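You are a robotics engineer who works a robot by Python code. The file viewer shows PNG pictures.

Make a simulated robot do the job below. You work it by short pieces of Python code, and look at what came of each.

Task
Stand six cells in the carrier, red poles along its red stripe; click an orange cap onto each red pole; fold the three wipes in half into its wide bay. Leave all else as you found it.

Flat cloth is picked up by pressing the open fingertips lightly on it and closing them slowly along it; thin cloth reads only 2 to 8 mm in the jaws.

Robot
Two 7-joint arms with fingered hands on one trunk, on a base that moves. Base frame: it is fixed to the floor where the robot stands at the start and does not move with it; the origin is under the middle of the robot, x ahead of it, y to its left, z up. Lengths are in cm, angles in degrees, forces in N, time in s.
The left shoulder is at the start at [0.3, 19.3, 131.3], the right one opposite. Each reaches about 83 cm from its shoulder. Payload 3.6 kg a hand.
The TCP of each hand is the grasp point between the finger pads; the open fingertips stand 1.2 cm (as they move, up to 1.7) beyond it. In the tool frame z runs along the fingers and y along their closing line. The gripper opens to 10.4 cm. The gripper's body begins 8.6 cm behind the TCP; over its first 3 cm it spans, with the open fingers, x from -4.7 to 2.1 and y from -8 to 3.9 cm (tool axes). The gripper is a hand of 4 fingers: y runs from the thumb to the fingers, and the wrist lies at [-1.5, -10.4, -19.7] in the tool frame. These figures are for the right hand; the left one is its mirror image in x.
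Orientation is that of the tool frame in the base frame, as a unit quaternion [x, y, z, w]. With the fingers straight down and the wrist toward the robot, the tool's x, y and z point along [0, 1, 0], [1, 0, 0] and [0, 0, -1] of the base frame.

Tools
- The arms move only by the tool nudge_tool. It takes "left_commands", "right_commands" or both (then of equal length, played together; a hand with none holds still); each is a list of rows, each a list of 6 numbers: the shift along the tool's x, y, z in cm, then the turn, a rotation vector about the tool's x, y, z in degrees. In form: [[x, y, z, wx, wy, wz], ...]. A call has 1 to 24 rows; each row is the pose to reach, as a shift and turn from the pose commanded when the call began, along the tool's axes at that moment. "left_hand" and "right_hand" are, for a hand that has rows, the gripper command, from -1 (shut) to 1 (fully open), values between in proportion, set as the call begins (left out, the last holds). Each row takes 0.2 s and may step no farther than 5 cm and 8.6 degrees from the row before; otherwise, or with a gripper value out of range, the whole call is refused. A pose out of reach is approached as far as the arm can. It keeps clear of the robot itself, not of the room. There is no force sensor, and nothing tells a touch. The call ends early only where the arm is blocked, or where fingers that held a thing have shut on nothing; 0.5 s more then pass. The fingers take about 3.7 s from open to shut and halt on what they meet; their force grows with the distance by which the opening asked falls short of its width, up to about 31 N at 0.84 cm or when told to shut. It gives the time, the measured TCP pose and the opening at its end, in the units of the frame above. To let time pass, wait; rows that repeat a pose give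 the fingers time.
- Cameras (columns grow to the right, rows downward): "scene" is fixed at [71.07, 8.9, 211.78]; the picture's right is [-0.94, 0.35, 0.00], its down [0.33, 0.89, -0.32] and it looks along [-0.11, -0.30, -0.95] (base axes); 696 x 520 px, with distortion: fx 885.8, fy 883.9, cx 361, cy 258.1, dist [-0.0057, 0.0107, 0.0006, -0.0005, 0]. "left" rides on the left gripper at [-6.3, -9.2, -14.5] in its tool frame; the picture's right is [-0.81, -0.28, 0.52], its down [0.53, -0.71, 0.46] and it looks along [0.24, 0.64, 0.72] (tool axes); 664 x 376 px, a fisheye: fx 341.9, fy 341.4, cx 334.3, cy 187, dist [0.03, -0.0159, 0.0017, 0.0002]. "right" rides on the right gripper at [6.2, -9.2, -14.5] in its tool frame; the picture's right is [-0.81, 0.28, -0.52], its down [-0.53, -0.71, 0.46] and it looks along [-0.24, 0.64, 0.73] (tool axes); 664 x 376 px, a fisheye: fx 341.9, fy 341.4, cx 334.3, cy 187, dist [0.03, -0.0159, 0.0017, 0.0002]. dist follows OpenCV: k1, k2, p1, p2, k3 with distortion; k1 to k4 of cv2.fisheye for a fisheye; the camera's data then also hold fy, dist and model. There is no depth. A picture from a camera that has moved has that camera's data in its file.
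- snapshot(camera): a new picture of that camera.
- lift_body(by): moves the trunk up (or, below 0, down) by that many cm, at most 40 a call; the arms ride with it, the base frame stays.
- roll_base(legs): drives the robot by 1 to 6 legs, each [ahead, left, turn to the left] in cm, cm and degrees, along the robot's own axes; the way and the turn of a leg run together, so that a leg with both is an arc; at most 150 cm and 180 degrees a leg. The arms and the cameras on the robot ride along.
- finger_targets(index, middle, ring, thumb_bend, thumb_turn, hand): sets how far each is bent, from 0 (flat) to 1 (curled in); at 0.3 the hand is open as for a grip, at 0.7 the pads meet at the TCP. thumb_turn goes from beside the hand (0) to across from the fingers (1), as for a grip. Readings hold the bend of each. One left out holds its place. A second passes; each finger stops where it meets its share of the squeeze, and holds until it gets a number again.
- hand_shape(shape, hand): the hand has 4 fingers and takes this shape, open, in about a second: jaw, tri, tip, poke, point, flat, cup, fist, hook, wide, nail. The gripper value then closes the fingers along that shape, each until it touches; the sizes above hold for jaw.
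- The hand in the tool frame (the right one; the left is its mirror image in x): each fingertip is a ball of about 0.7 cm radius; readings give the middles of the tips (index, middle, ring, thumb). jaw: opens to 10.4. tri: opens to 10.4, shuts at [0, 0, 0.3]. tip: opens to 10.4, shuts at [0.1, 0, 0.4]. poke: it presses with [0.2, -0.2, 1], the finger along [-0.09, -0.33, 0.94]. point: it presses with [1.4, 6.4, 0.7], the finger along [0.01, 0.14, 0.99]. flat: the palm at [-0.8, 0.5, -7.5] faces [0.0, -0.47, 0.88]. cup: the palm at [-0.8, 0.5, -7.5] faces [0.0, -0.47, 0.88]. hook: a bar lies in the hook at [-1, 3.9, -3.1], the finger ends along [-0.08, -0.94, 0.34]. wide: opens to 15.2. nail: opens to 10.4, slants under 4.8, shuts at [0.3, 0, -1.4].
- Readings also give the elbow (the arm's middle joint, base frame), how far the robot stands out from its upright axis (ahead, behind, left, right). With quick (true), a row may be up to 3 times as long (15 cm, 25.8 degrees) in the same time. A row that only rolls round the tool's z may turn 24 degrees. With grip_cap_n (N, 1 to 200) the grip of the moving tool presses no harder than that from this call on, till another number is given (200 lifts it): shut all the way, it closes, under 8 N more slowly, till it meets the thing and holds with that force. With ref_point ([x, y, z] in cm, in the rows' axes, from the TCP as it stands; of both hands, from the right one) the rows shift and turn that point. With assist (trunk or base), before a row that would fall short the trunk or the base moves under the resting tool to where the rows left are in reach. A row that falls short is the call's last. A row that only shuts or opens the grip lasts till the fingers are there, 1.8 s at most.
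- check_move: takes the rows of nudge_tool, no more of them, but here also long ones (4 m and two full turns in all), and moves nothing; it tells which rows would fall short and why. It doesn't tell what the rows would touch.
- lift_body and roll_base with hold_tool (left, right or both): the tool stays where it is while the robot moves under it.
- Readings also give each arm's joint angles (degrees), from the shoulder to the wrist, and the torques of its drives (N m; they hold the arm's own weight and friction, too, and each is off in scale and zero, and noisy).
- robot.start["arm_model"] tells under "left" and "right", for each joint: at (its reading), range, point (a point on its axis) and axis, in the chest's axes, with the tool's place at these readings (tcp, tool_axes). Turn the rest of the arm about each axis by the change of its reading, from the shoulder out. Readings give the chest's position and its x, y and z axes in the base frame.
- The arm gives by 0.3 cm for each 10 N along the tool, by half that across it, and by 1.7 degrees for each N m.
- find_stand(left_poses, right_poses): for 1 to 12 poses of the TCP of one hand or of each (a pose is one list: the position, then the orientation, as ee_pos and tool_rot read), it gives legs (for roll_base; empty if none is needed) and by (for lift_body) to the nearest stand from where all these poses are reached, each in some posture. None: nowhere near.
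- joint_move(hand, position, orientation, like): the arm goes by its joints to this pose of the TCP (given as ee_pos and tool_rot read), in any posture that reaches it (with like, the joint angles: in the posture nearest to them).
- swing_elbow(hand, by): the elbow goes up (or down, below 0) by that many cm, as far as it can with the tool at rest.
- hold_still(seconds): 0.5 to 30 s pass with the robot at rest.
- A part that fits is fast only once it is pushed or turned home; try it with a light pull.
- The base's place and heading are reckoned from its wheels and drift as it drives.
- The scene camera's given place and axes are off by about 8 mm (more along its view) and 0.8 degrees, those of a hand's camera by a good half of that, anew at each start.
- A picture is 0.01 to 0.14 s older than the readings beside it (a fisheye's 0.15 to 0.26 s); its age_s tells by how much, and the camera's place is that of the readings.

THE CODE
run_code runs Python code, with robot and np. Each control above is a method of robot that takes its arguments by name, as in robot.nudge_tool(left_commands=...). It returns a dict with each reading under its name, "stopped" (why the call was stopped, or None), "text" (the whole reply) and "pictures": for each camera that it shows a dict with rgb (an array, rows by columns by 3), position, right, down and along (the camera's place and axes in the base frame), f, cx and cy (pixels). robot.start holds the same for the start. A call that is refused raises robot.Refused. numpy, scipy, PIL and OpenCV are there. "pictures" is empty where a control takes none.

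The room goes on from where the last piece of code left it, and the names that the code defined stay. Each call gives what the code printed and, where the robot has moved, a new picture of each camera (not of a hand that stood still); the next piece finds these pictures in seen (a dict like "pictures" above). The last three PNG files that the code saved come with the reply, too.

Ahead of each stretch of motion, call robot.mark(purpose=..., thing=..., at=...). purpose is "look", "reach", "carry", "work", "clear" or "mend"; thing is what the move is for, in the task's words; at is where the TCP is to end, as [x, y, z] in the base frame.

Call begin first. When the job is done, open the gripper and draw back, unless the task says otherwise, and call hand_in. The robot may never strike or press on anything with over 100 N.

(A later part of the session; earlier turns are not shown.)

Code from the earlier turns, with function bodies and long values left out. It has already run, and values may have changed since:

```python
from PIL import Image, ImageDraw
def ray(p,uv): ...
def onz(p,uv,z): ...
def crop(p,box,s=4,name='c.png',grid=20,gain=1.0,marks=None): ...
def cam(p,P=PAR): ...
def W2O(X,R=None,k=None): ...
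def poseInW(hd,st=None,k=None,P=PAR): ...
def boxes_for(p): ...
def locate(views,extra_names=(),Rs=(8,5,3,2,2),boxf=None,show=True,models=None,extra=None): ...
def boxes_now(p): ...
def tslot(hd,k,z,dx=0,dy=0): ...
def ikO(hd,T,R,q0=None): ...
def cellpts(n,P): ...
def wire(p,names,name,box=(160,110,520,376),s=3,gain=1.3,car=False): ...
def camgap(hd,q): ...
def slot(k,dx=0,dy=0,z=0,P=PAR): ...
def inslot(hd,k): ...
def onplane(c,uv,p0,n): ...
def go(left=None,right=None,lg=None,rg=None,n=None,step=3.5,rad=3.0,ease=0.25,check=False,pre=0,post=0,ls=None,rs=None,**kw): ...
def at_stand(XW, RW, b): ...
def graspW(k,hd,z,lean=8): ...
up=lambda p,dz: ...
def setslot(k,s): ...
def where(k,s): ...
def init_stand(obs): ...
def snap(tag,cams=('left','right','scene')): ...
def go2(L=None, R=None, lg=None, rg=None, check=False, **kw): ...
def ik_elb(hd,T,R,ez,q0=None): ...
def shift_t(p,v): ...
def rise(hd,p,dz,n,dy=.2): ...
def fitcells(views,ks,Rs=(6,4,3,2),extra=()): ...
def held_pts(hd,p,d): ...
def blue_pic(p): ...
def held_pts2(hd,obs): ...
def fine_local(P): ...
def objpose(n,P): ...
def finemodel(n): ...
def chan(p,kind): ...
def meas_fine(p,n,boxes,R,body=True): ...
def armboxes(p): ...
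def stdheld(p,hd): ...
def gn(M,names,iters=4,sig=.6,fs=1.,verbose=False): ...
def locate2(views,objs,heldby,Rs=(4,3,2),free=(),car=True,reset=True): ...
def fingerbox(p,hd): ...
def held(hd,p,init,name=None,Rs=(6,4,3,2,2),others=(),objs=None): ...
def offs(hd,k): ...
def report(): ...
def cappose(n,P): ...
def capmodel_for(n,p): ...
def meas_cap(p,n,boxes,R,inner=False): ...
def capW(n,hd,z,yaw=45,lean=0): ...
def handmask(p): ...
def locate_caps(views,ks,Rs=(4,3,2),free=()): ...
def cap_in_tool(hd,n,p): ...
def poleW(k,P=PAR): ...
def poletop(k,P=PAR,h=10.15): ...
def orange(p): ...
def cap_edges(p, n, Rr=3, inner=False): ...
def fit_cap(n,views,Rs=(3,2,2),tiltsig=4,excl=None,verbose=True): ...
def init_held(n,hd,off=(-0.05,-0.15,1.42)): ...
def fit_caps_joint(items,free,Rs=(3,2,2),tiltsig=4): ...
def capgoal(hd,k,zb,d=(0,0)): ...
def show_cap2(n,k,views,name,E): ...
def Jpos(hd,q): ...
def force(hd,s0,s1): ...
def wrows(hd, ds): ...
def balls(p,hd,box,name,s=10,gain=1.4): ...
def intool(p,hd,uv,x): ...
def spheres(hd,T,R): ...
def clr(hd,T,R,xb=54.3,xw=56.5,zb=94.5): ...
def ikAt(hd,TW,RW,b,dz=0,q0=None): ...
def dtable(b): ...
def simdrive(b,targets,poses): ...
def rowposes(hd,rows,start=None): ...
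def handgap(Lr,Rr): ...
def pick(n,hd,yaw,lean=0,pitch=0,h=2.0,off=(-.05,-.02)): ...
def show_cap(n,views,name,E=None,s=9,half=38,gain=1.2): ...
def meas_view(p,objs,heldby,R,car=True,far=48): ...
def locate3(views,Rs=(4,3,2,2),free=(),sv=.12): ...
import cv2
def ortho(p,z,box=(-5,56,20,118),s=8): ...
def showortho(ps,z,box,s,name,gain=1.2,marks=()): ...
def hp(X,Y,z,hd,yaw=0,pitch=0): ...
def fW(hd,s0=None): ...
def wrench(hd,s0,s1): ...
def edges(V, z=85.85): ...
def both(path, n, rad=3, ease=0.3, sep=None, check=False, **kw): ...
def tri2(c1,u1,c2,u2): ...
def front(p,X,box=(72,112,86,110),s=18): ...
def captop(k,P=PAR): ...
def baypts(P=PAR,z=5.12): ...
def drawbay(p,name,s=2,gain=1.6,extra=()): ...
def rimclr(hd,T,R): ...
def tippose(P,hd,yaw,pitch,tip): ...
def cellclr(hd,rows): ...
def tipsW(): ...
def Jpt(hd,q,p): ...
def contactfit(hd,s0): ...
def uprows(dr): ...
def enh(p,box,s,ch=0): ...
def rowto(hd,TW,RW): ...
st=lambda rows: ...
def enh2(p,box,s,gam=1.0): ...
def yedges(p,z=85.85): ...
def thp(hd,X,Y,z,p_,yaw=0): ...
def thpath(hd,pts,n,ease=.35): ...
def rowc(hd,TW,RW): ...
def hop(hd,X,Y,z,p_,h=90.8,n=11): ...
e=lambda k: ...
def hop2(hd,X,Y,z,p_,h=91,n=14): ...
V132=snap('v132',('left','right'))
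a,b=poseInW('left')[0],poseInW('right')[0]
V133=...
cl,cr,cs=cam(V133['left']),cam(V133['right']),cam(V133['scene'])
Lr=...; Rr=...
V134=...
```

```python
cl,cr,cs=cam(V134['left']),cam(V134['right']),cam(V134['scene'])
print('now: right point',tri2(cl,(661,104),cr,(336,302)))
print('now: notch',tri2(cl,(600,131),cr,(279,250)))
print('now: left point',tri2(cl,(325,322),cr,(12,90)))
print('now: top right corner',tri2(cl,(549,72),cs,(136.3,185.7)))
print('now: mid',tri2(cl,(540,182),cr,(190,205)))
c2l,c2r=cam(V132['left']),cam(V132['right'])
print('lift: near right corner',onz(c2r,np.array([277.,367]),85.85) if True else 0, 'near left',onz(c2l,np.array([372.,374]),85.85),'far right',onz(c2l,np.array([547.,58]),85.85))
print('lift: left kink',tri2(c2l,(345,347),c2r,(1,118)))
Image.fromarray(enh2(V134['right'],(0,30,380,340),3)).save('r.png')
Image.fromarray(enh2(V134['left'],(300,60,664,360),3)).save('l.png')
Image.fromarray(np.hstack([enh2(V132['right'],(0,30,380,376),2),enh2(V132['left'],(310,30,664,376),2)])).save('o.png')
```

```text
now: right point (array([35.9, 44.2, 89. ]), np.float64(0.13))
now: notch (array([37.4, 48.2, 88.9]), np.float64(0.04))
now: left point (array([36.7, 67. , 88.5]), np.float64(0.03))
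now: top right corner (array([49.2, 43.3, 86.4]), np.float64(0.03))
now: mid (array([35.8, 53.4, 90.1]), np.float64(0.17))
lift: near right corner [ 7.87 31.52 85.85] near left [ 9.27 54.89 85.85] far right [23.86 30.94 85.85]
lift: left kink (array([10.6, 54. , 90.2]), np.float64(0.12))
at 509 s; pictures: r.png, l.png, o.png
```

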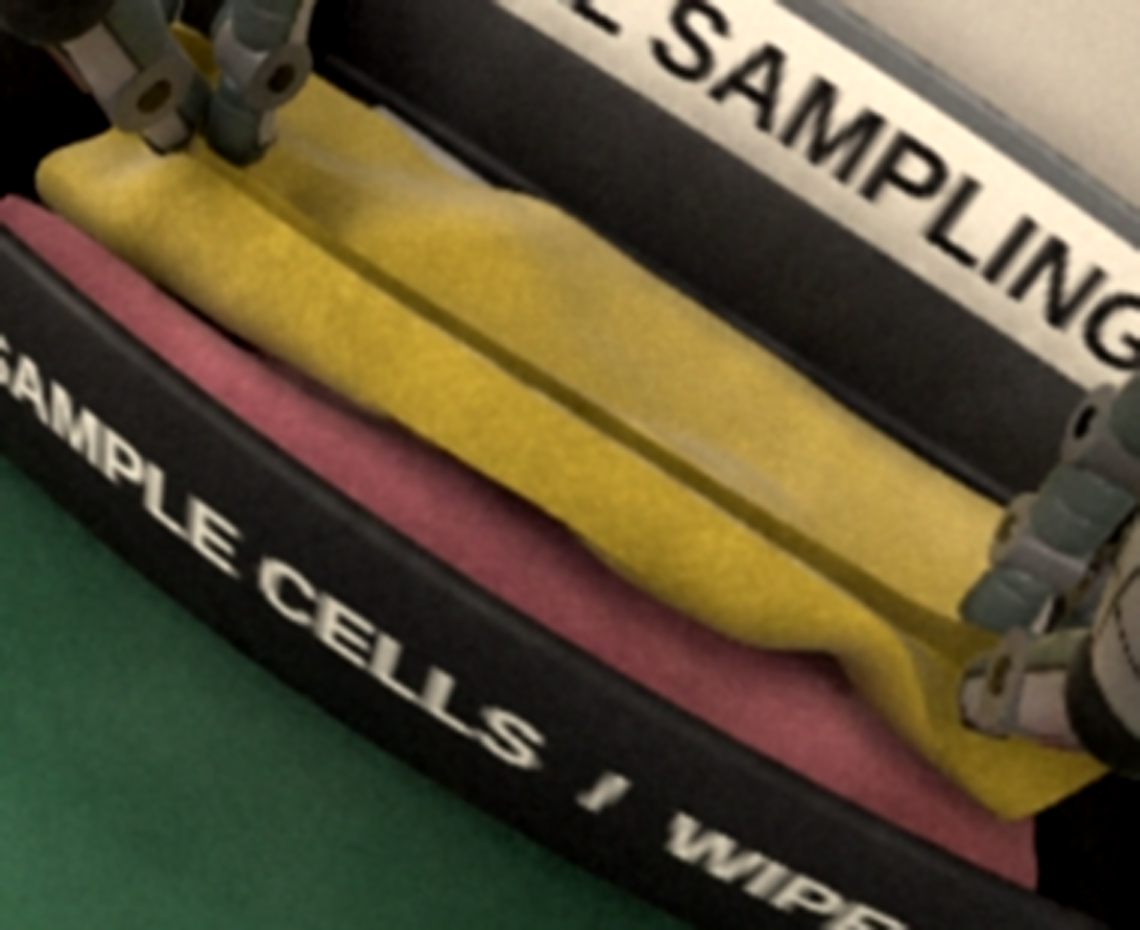

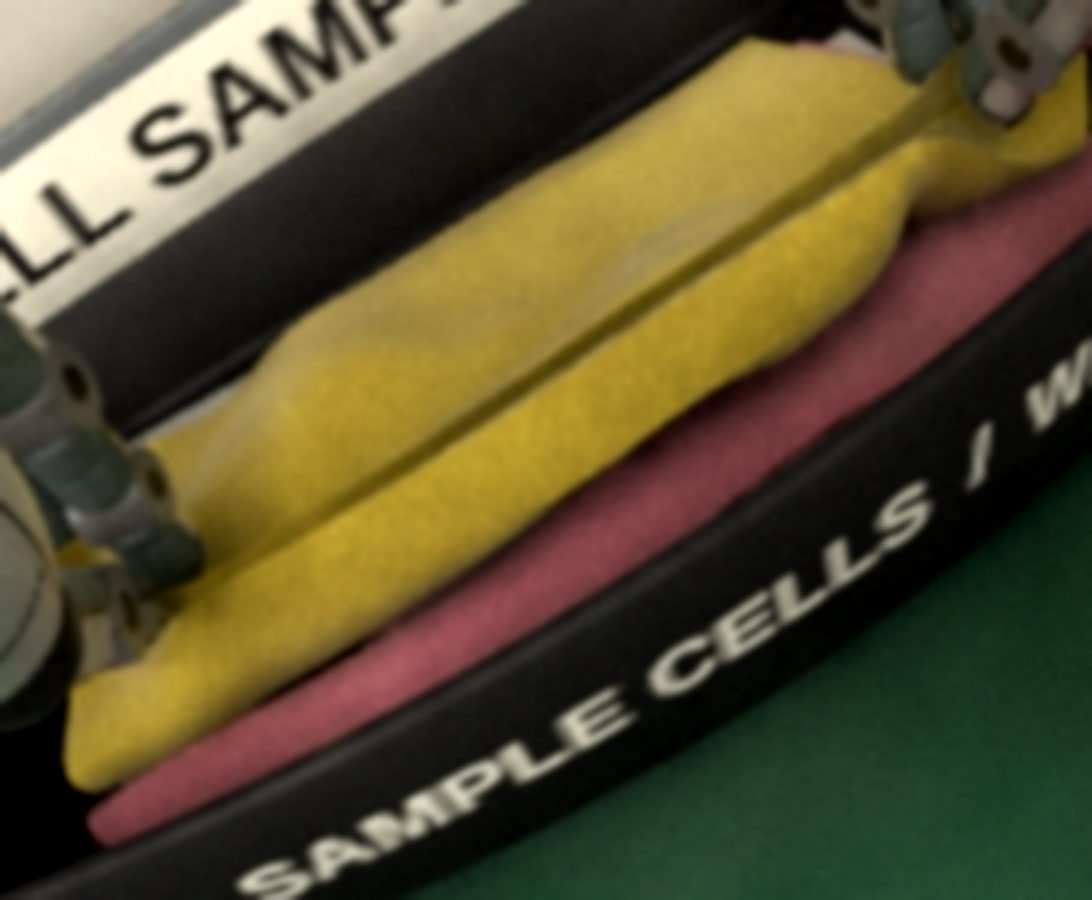

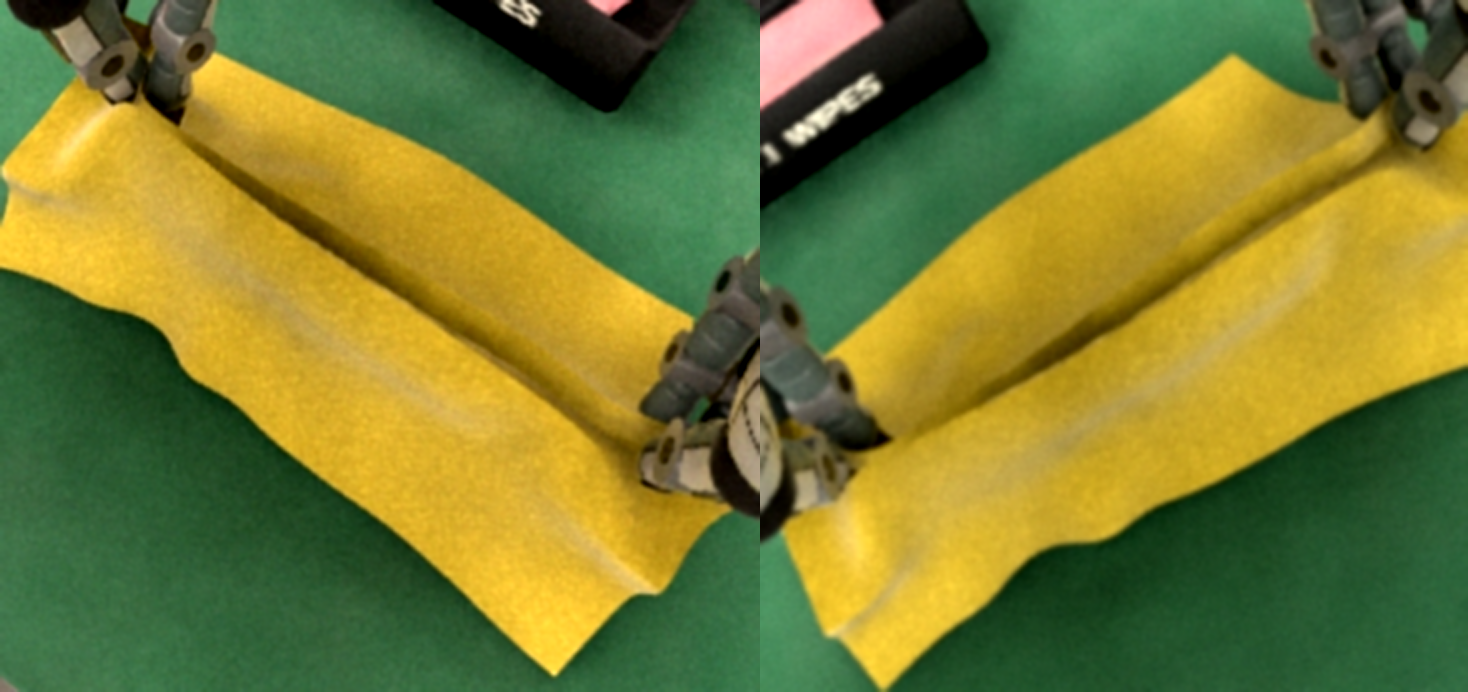

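```python
hl,hr=cam(V133['left']),cam(V133['right'])
print('hang: near right corner?',tri2(hl,(640,185),hr,(265,323)))
print('hang: right kink',tri2(hl,(667,142),hr,(303,322)))
print('hang: crease inner end',tri2(hl,(615,142),hr,(277,258)))
print('hang: ridge top',tri2(hl,(604,112),hr,(296,238)))
print('hang: ridge low end',tri2(hl,(581,250),hr,(170,283)))
def hi(p,box,s,sig=6):
    x0,y0,x1,y1=box; a=p['rgb'][y0:y1,x0:x1].astype(np.float32); L_=cv2.GaussianBlur(a[...,0]+a[...,1],(0,0),1.0); m=(a[...,0]>a[...,2]*1.5)&(a[...,1]>a[...,2]*1.35)
    lo,hi_=np.percentile(L_[m],[2,98]); o=np.clip((L_-lo)/(hi_-lo),0,1)*.85+.15; o[~m]=0
    return cv2.resize((o*255).astype(np.uint8),None,fx=s,fy=s,interpolation=cv2.INTER_CUBIC)
Image.fromarray(hi(V133['right'],(140,200,380,370),5)).save('r.png')
Image.fromarray(hi(V133['left'],(500,70,664,320),5)).save('l.png')
Image.fromarray(hi(V133['left'],(315,220,560,376),5)).save('o.png')
```

```text
hang: near right corner? (array([47.3, 46. , 94.2]), np.float64(0.13))
hang: right kink (array([45.3, 45.5, 98.7]), np.float64(0.09))
hang: crease inner end (array([ 46.8,  48.4, 100.2]), np.float64(0.44))
hang: ridge top (array([ 47.6,  48.1, 101.4]), np.float64(0.24))
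hang: ridge low end (array([45.7, 52.5, 95.5]), np.float64(0.09))
at 509 s; pictures: r.png, l.png, o.png
```

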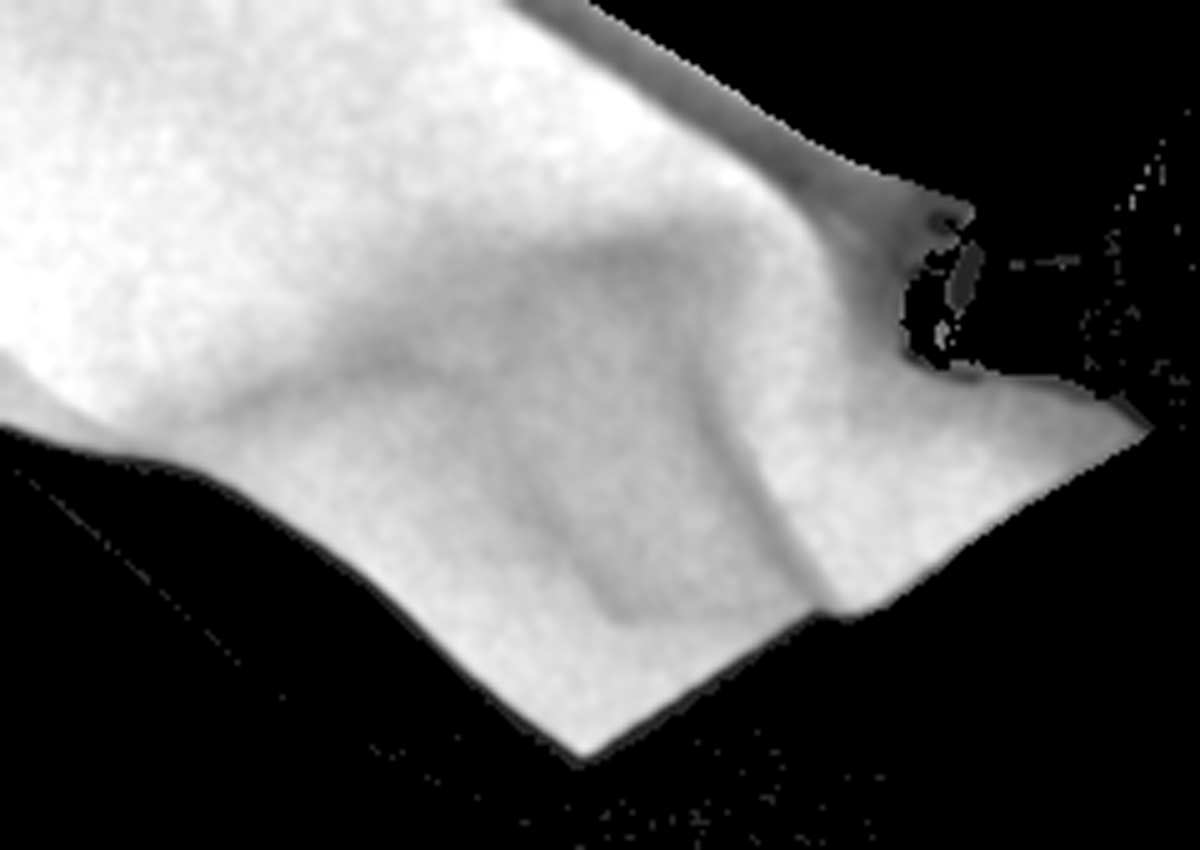

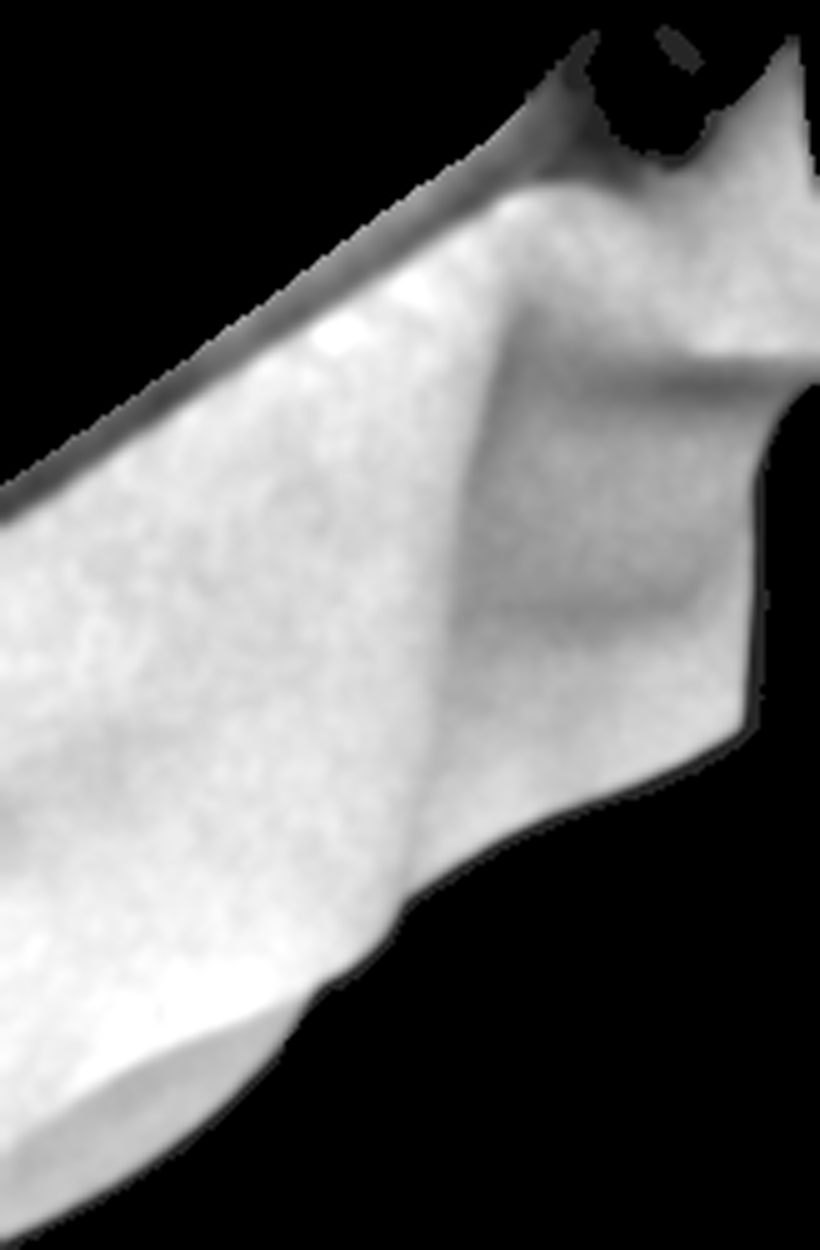

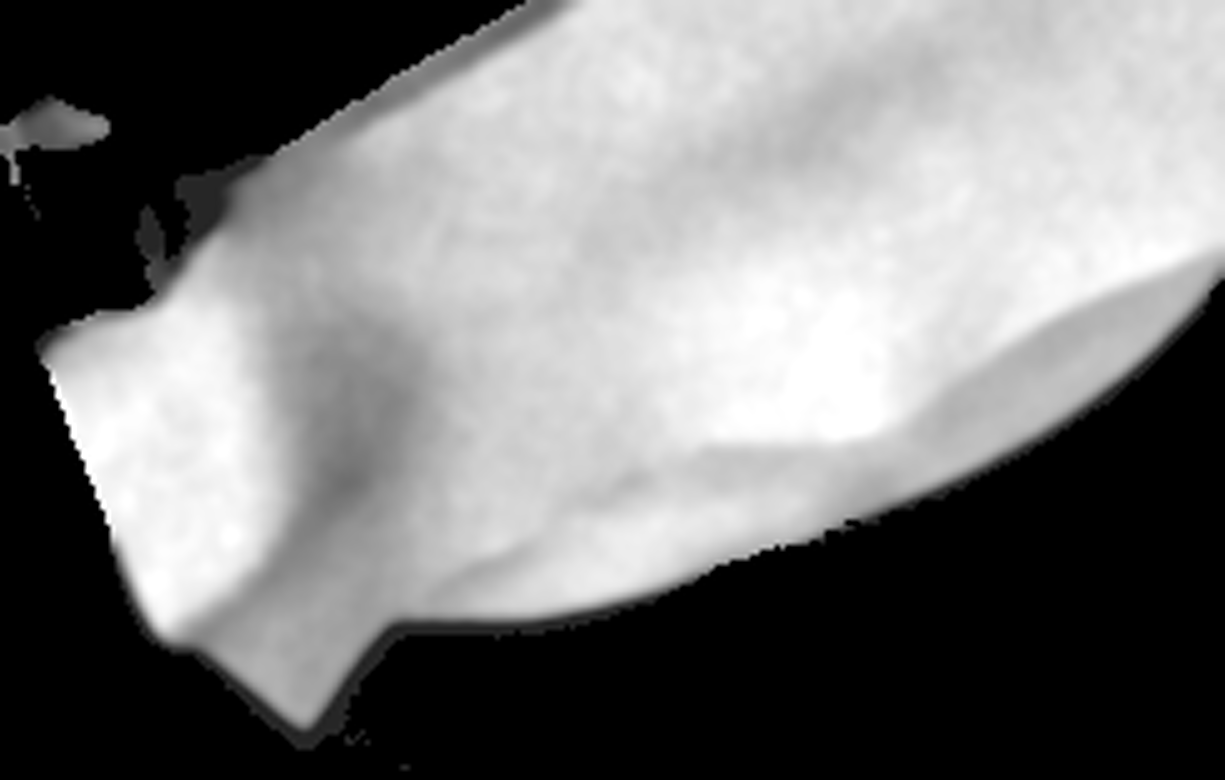

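```python
Lr,Rr=both([(41,54.6,97.5,-17,-0.8),(44,54.6,102.5,-12,-0.8),(41.5,54.6,104.3,-5,-0.8),(36.6,54.6,103.8,0,-0.8)],20,rad=2.5,ease=.3)
print(handgap(Lr,Rr).min())
if go2(Lr,Rr,check=True):
    robot.mark(purpose='mend',thing='yellow wipe',at=[float(x) for x in W2O([36.5,45.3,103.8])])
    go2(Lr,Rr); tipsW()
    V135=snap('v135')
    Image.fromarray(enh2(V135['scene'],(0,160,190,310),6)).save('s.png'); drawbay(V135['left'],'l.png',gain=1.1); drawbay(V135['right'],'r.png',gain=1.9)
```

```text
1.1
20 rows: every row is in reach
left [ 36.71  63.84 103.77] w 0.72 F [8.1 5.  8.2] [[36.96, 63.03, 103.37], [38.85, 64.91, 103.57], [37.73, 66.62, 103.76], [36.5, 64.29, 103.72]]
right [ 36.44  45.35 103.84] w 0.0 F [12.6  6.2  6.1] [[37.02, 45.91, 103.44], [36.85, 44.16, 103.46], [36.39, 42.55, 103.83], [35.65, 45.42, 103.57]]
at 514 s; pictures: scene, right, left, s.png, l.png, r.png
```

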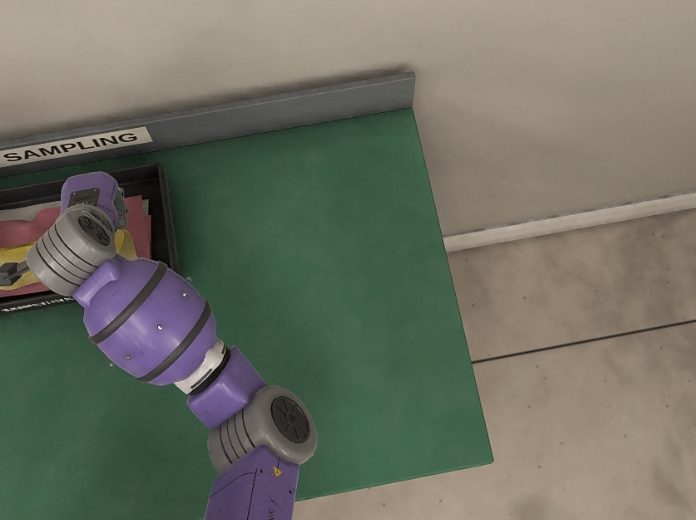

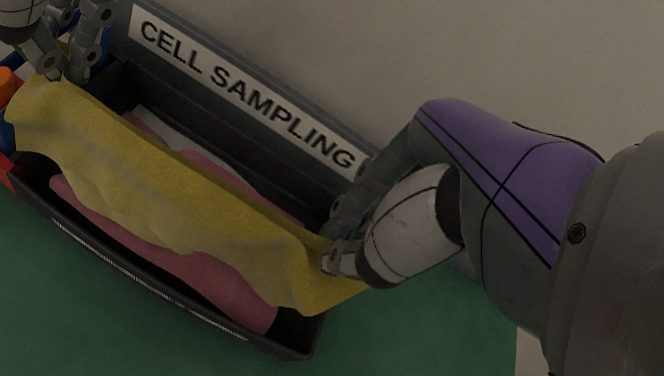

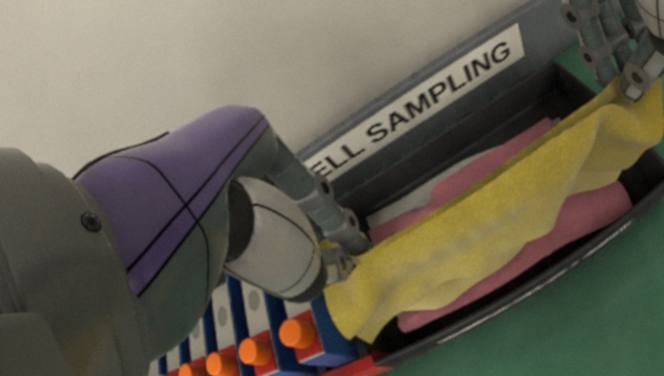

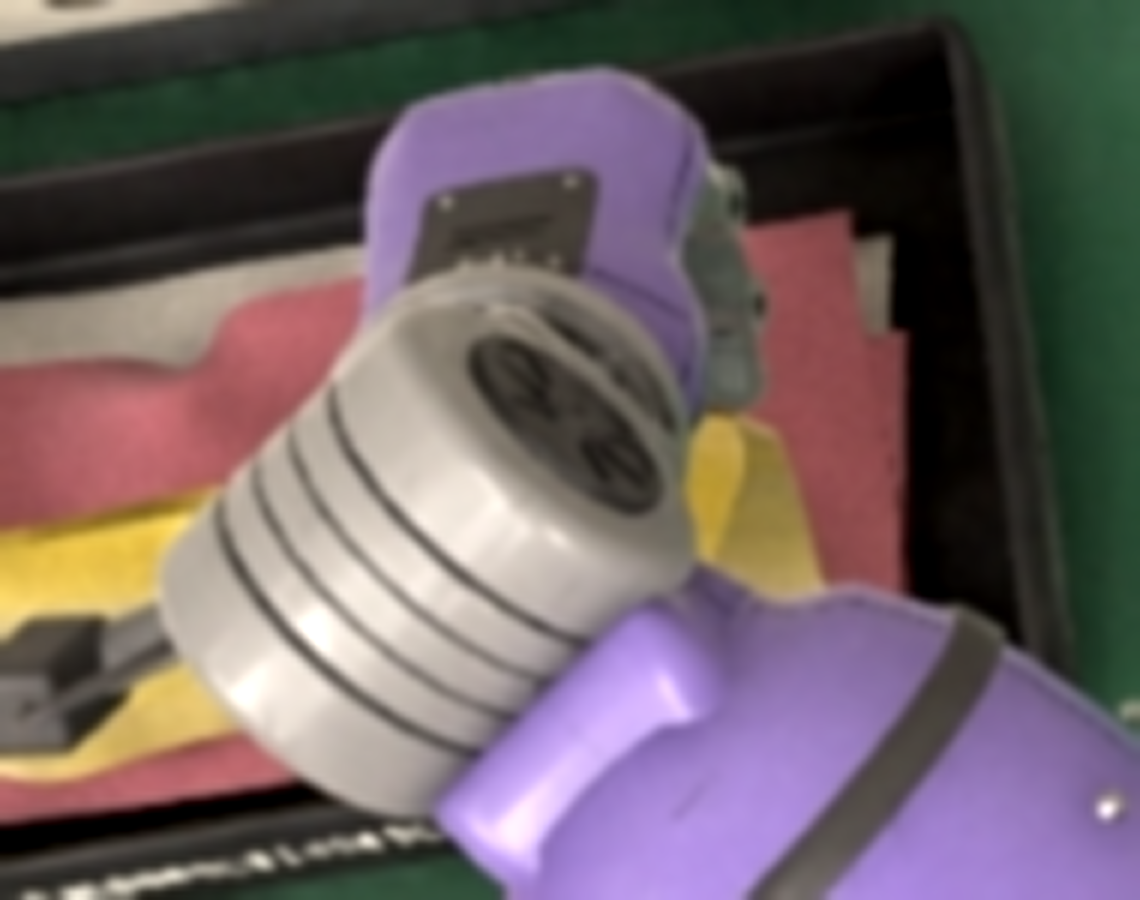

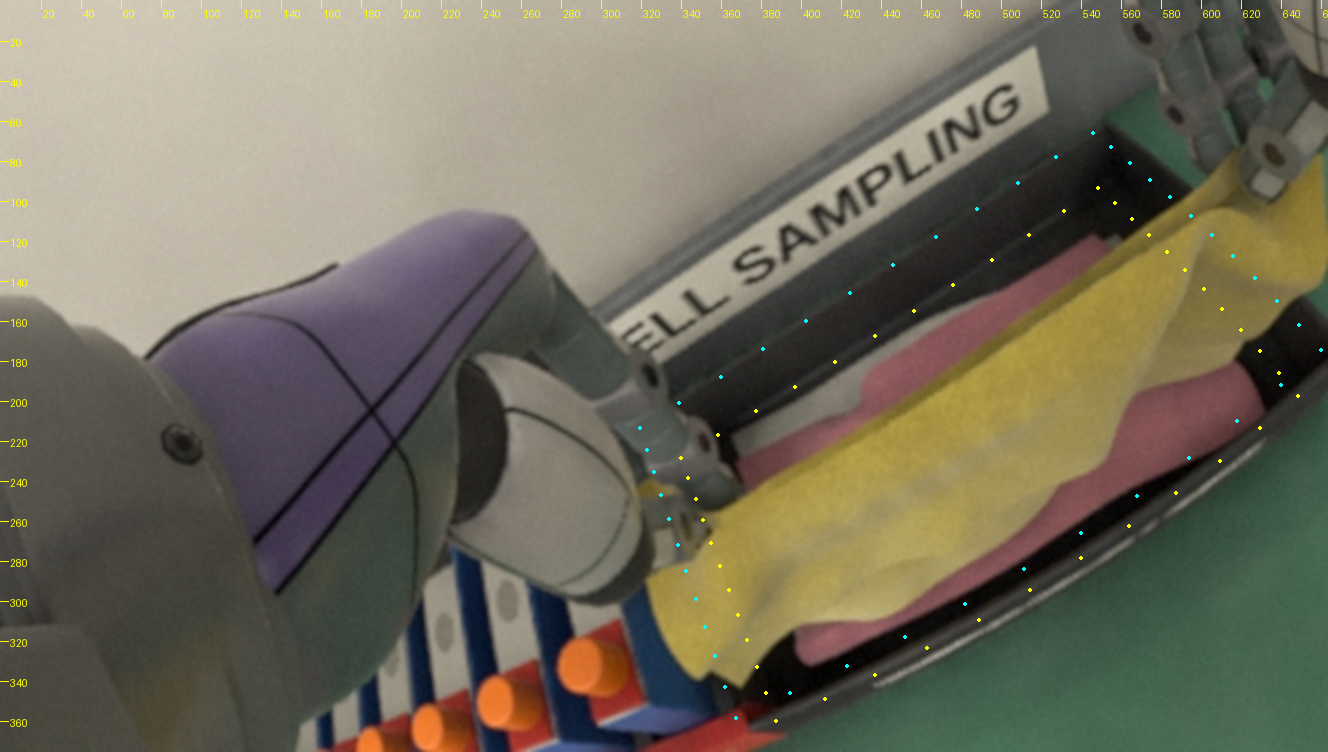

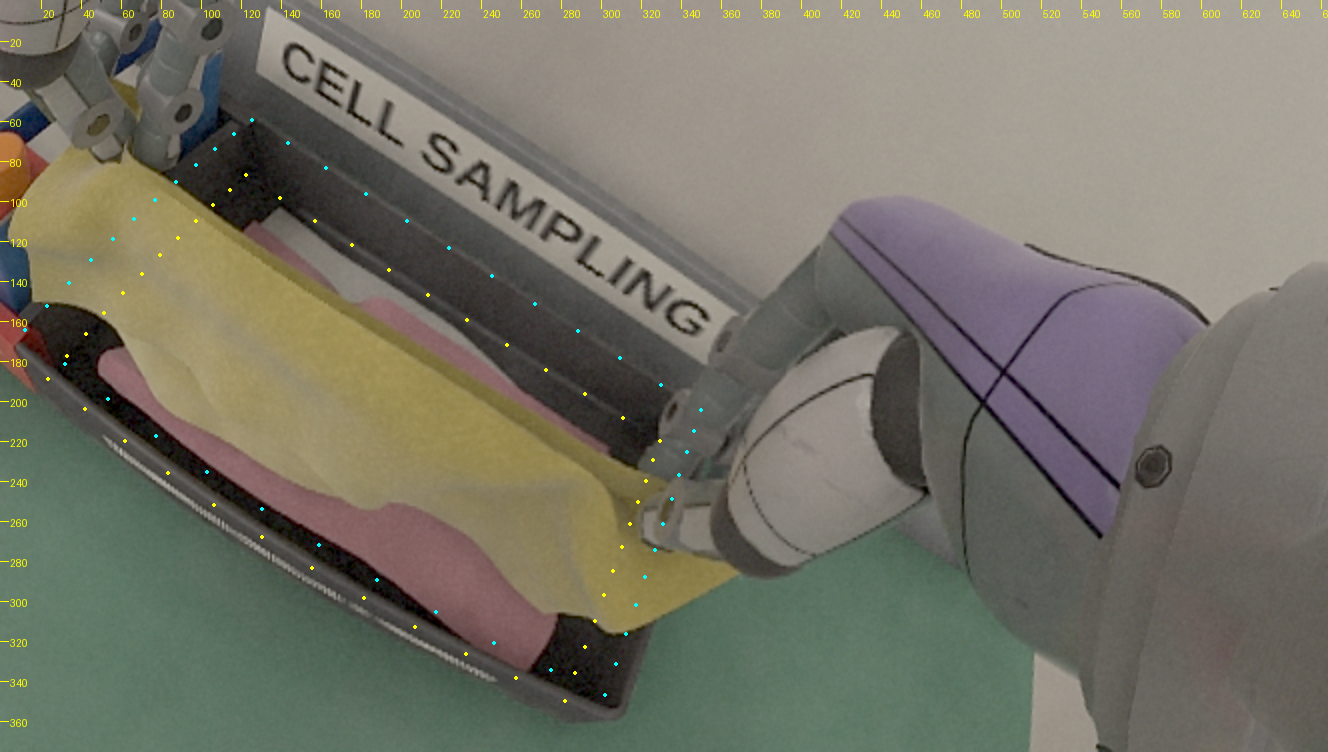

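```python
hl,hr=cam(V135['left']),cam(V135['right'])
for nm,a,b in(('near left corner',(370,343),(15,150)),('left kink',(349,339),(6,115)),('right low corner',(616,181),(271,305)),('near right?',(636,156),(278,306)),('right kink',(661,143),(306,316)),('near mid',(549,232),(178,255)),('left notch',(398,312),(60,172)),('far low',(450,308),(88,208))):
    print(nm,tri2(hl,a,hr,b))
Image.fromarray(hi(V135['right'],(0,70,380,340),3)).save('r.png')
Image.fromarray(hi(V135['left'],(315,70,664,350),3)).save('l.png')
```

```text
near left corner (array([33.4, 66.7, 96.6]), np.float64(0.17))
left kink (array([ 33.1,  66. , 101.1]), np.float64(0.18))
right low corner (array([35.4, 44.6, 91.8]), np.float64(0.11))
near right? (array([33.3, 46.3, 99.5]), np.float64(0.41))
right kink (array([ 32.8,  44.9, 100.6]), np.float64(0.15))
near mid (array([33.9, 52.9, 96.5]), np.float64(0.07))
left notch (array([36.4, 65.9, 90.4]), np.float64(0.37))
far low (array([34.8, 61.6, 90.7]), np.float64(0.35))
at 514 s; pictures: r.png, l.png
```

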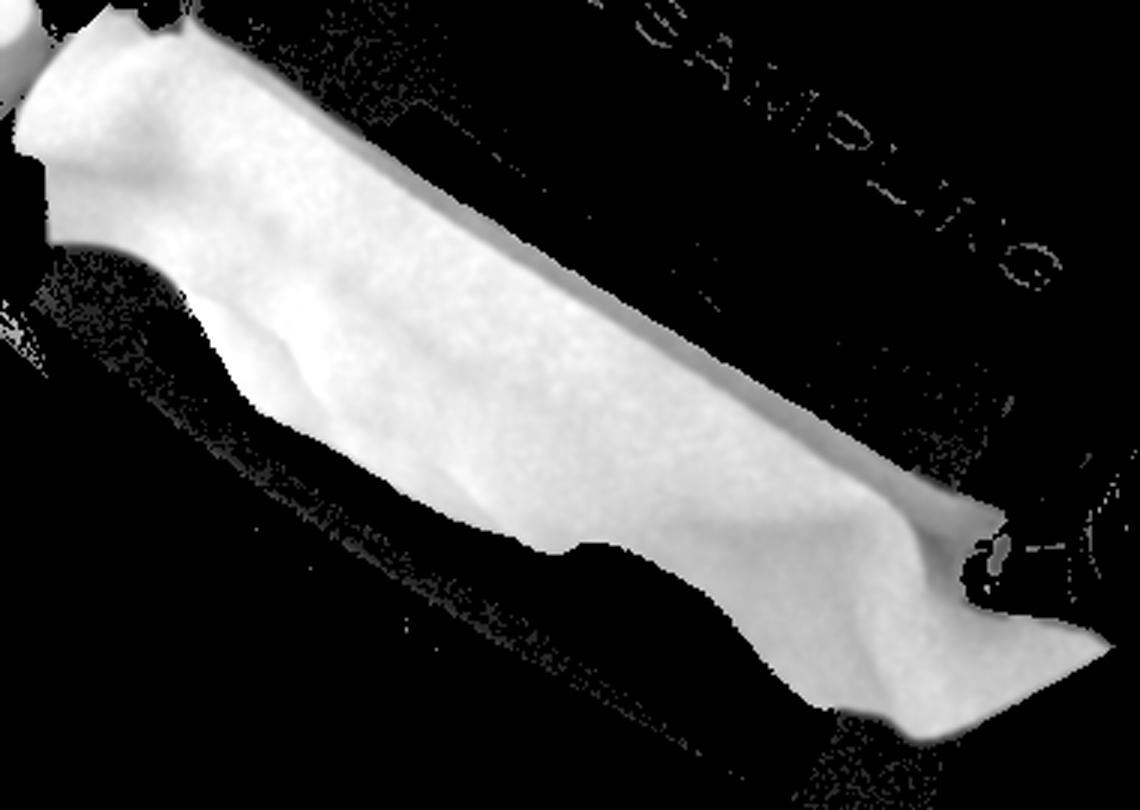

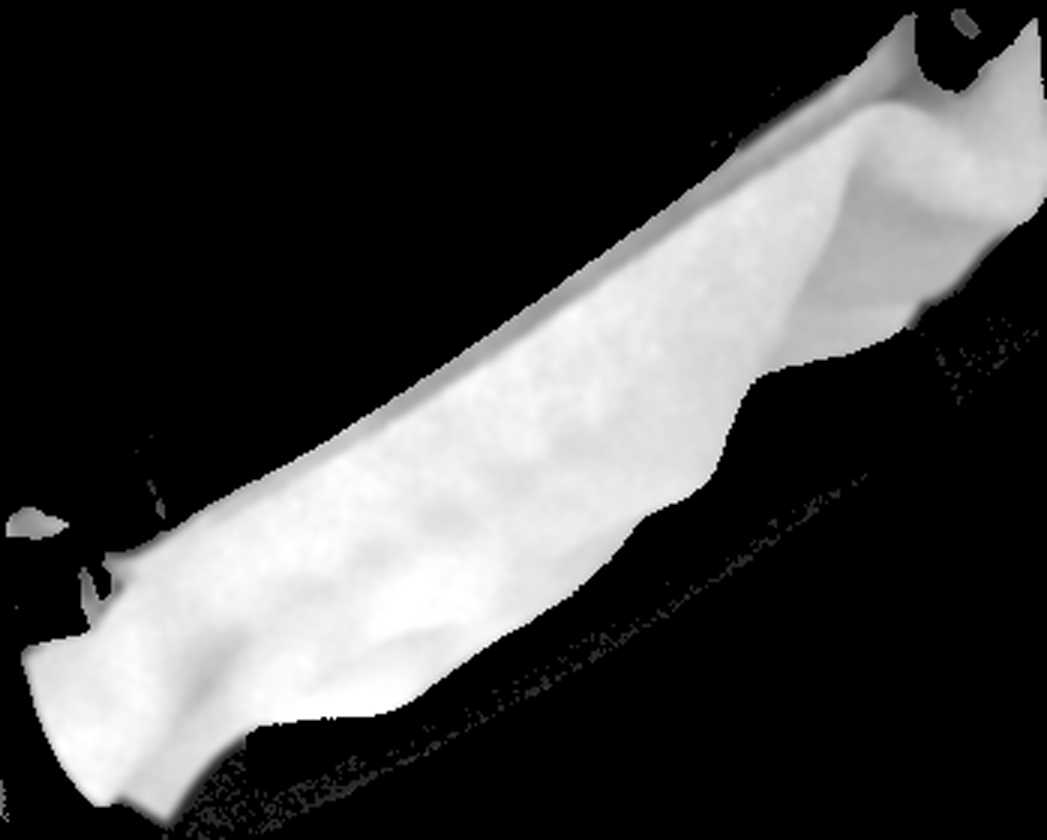

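```python
Lr,Rr=both([(35.9,54.6,101.3,0,-0.8),(37.5,54.6,100.1,0,-0.8),(38.2,54.6,96.8,1,-0.8),(39.8,54.6,95.5,2,-0.8),(42.1,54.6,93.8,4,-0.8),(44.2,54.6,91.0,6,-0.8)],22,rad=.8,ease=.25)
if go2(Lr,Rr,check=True):
    robot.mark(purpose='work',thing='yellow wipe',at=[float(x) for x in W2O([44.1,45.3,91])])
    go2(Lr,Rr); tipsW()
    V136=snap('v136')
    Image.fromarray(enh2(V136['scene'],(0,160,190,310),6)).save('s.png'); crop(V136['left'],(0,0,664,376),2,'l.png',gain=1.1); crop(V136['right'],(0,0,664,376),2,'r.png',gain=1.7)
```

```text
22 rows: every row is in reach
left [44.3  63.84 91.04] w 0.72 F [-5.5  6.6 17.5] [[44.51, 63.04, 90.61], [46.41, 64.92, 90.61], [45.31, 66.63, 90.95], [44.09, 64.3, 91.01]]
right [44.03 45.36 90.95] w 0.0 F [-4.   3.1 16.9] [[44.57, 45.92, 90.49], [44.4, 44.16, 90.53], [43.99, 42.55, 90.95], [43.22, 45.42, 90.76]]
at 519 s; pictures: scene, right, left, s.png, l.png, r.png
```

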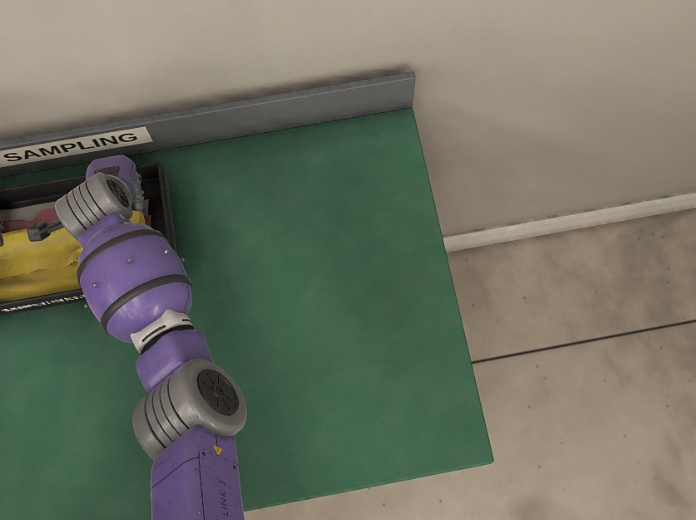

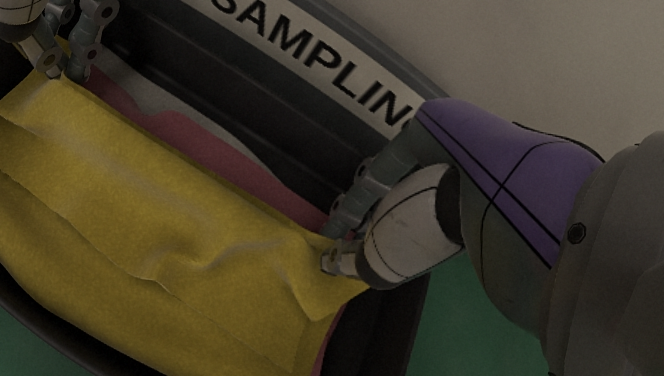

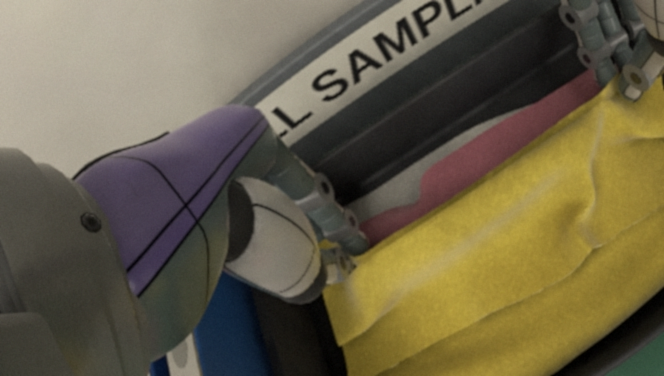

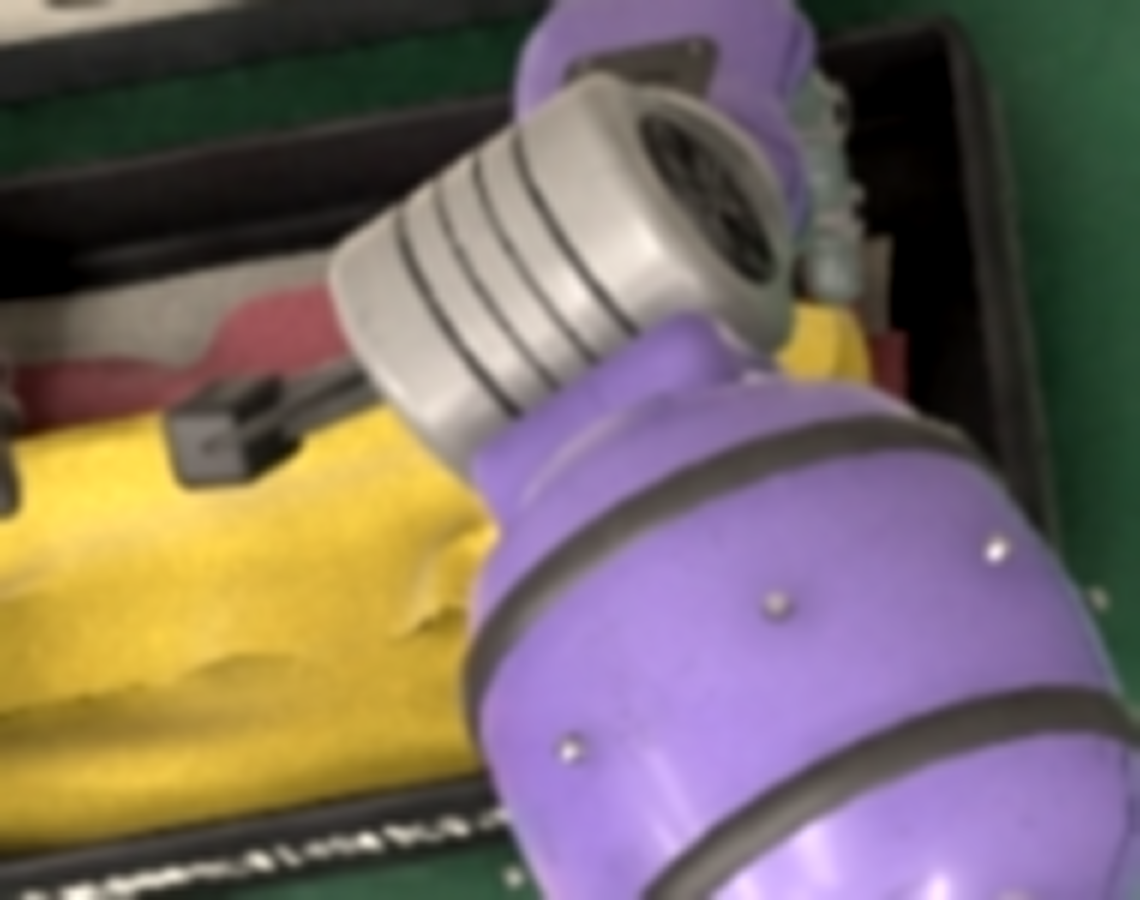

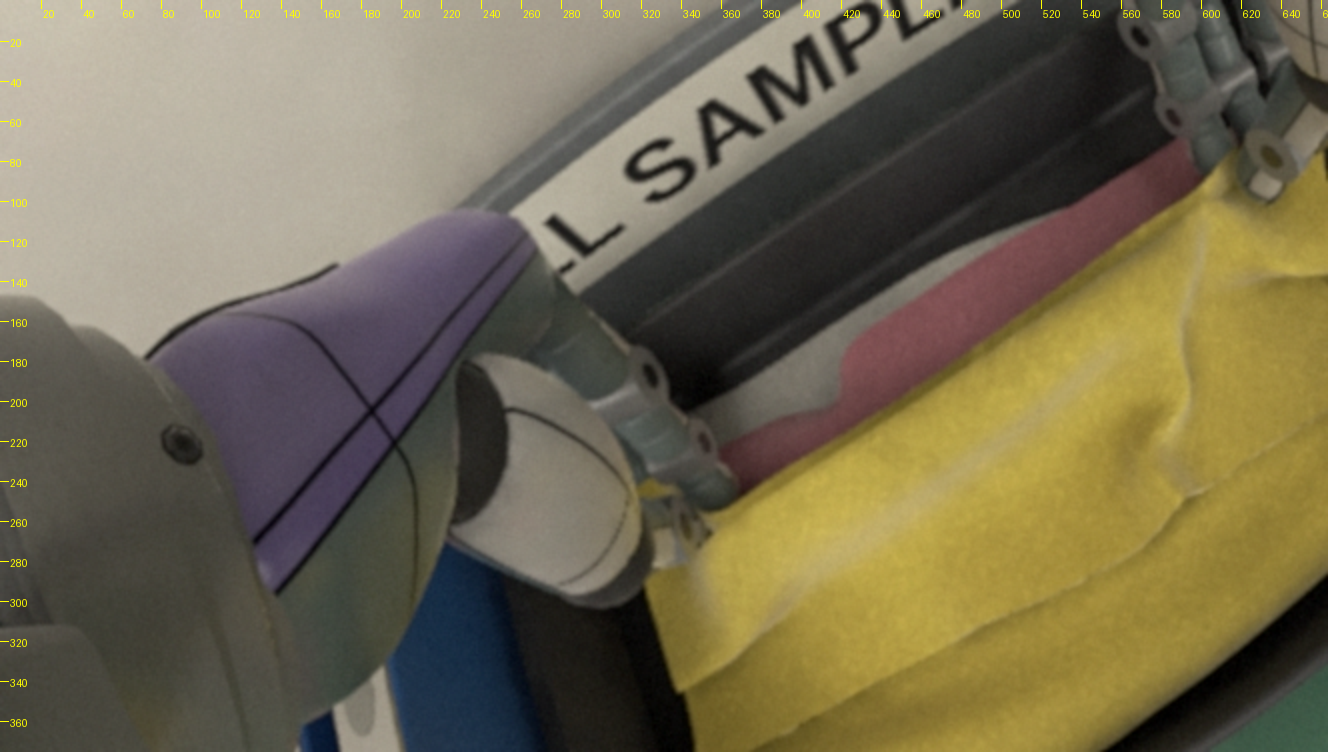

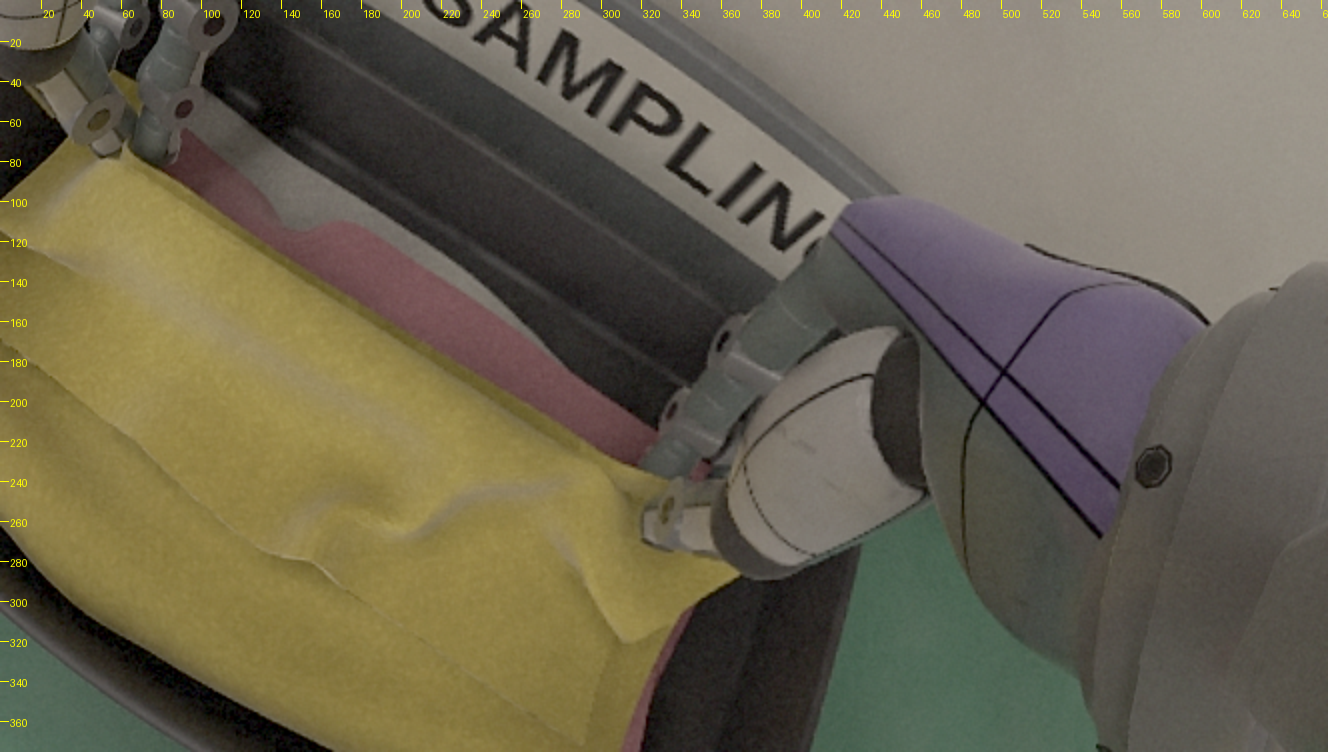

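```python
hl,hr,hs=cam(V136['left']),cam(V136['right']),cam(V136['scene'])
for nm,a,b in(('top edge kink',(598,245),(155,279)),('left kink',(340,345),(0,115))): print(nm,tri2(hl,a,hr,b))
showortho([V136['left'],V136['right'],V136['scene']],88.6,(30,52,38,71),13,'o.png',gain=1.3)
Image.fromarray(hi(V136['right'],(0,70,380,376),3)).save('r.png')
for nm,u in(('top right corner',(290,371)),('top edge',(70,221)),('bottom edge',(30,297)),('bottom edge',(160,373))): print(nm,[onz(hr,np.array(u,float),z).round(1) for z in(87.5,88.6)])
```

```text
top edge kink (array([37.8, 53. , 91.3]), np.float64(0.04))
left kink (array([40.6, 67.5, 87.2]), np.float64(0.07))
top right corner [array([36.9, 44.4, 87.5]), array([36.9, 44.8, 88.6])]
top edge [array([38.3, 58.9, 87.5]), array([38.1, 58.5, 88.6])]
bottom edge [array([33.6, 58.6, 87.5]), array([33.8, 58.2, 88.6])]
bottom edge [array([33.9, 50.8, 87.5]), array([34. , 50.9, 88.6])]
at 519 s; pictures: o.png, r.png
```

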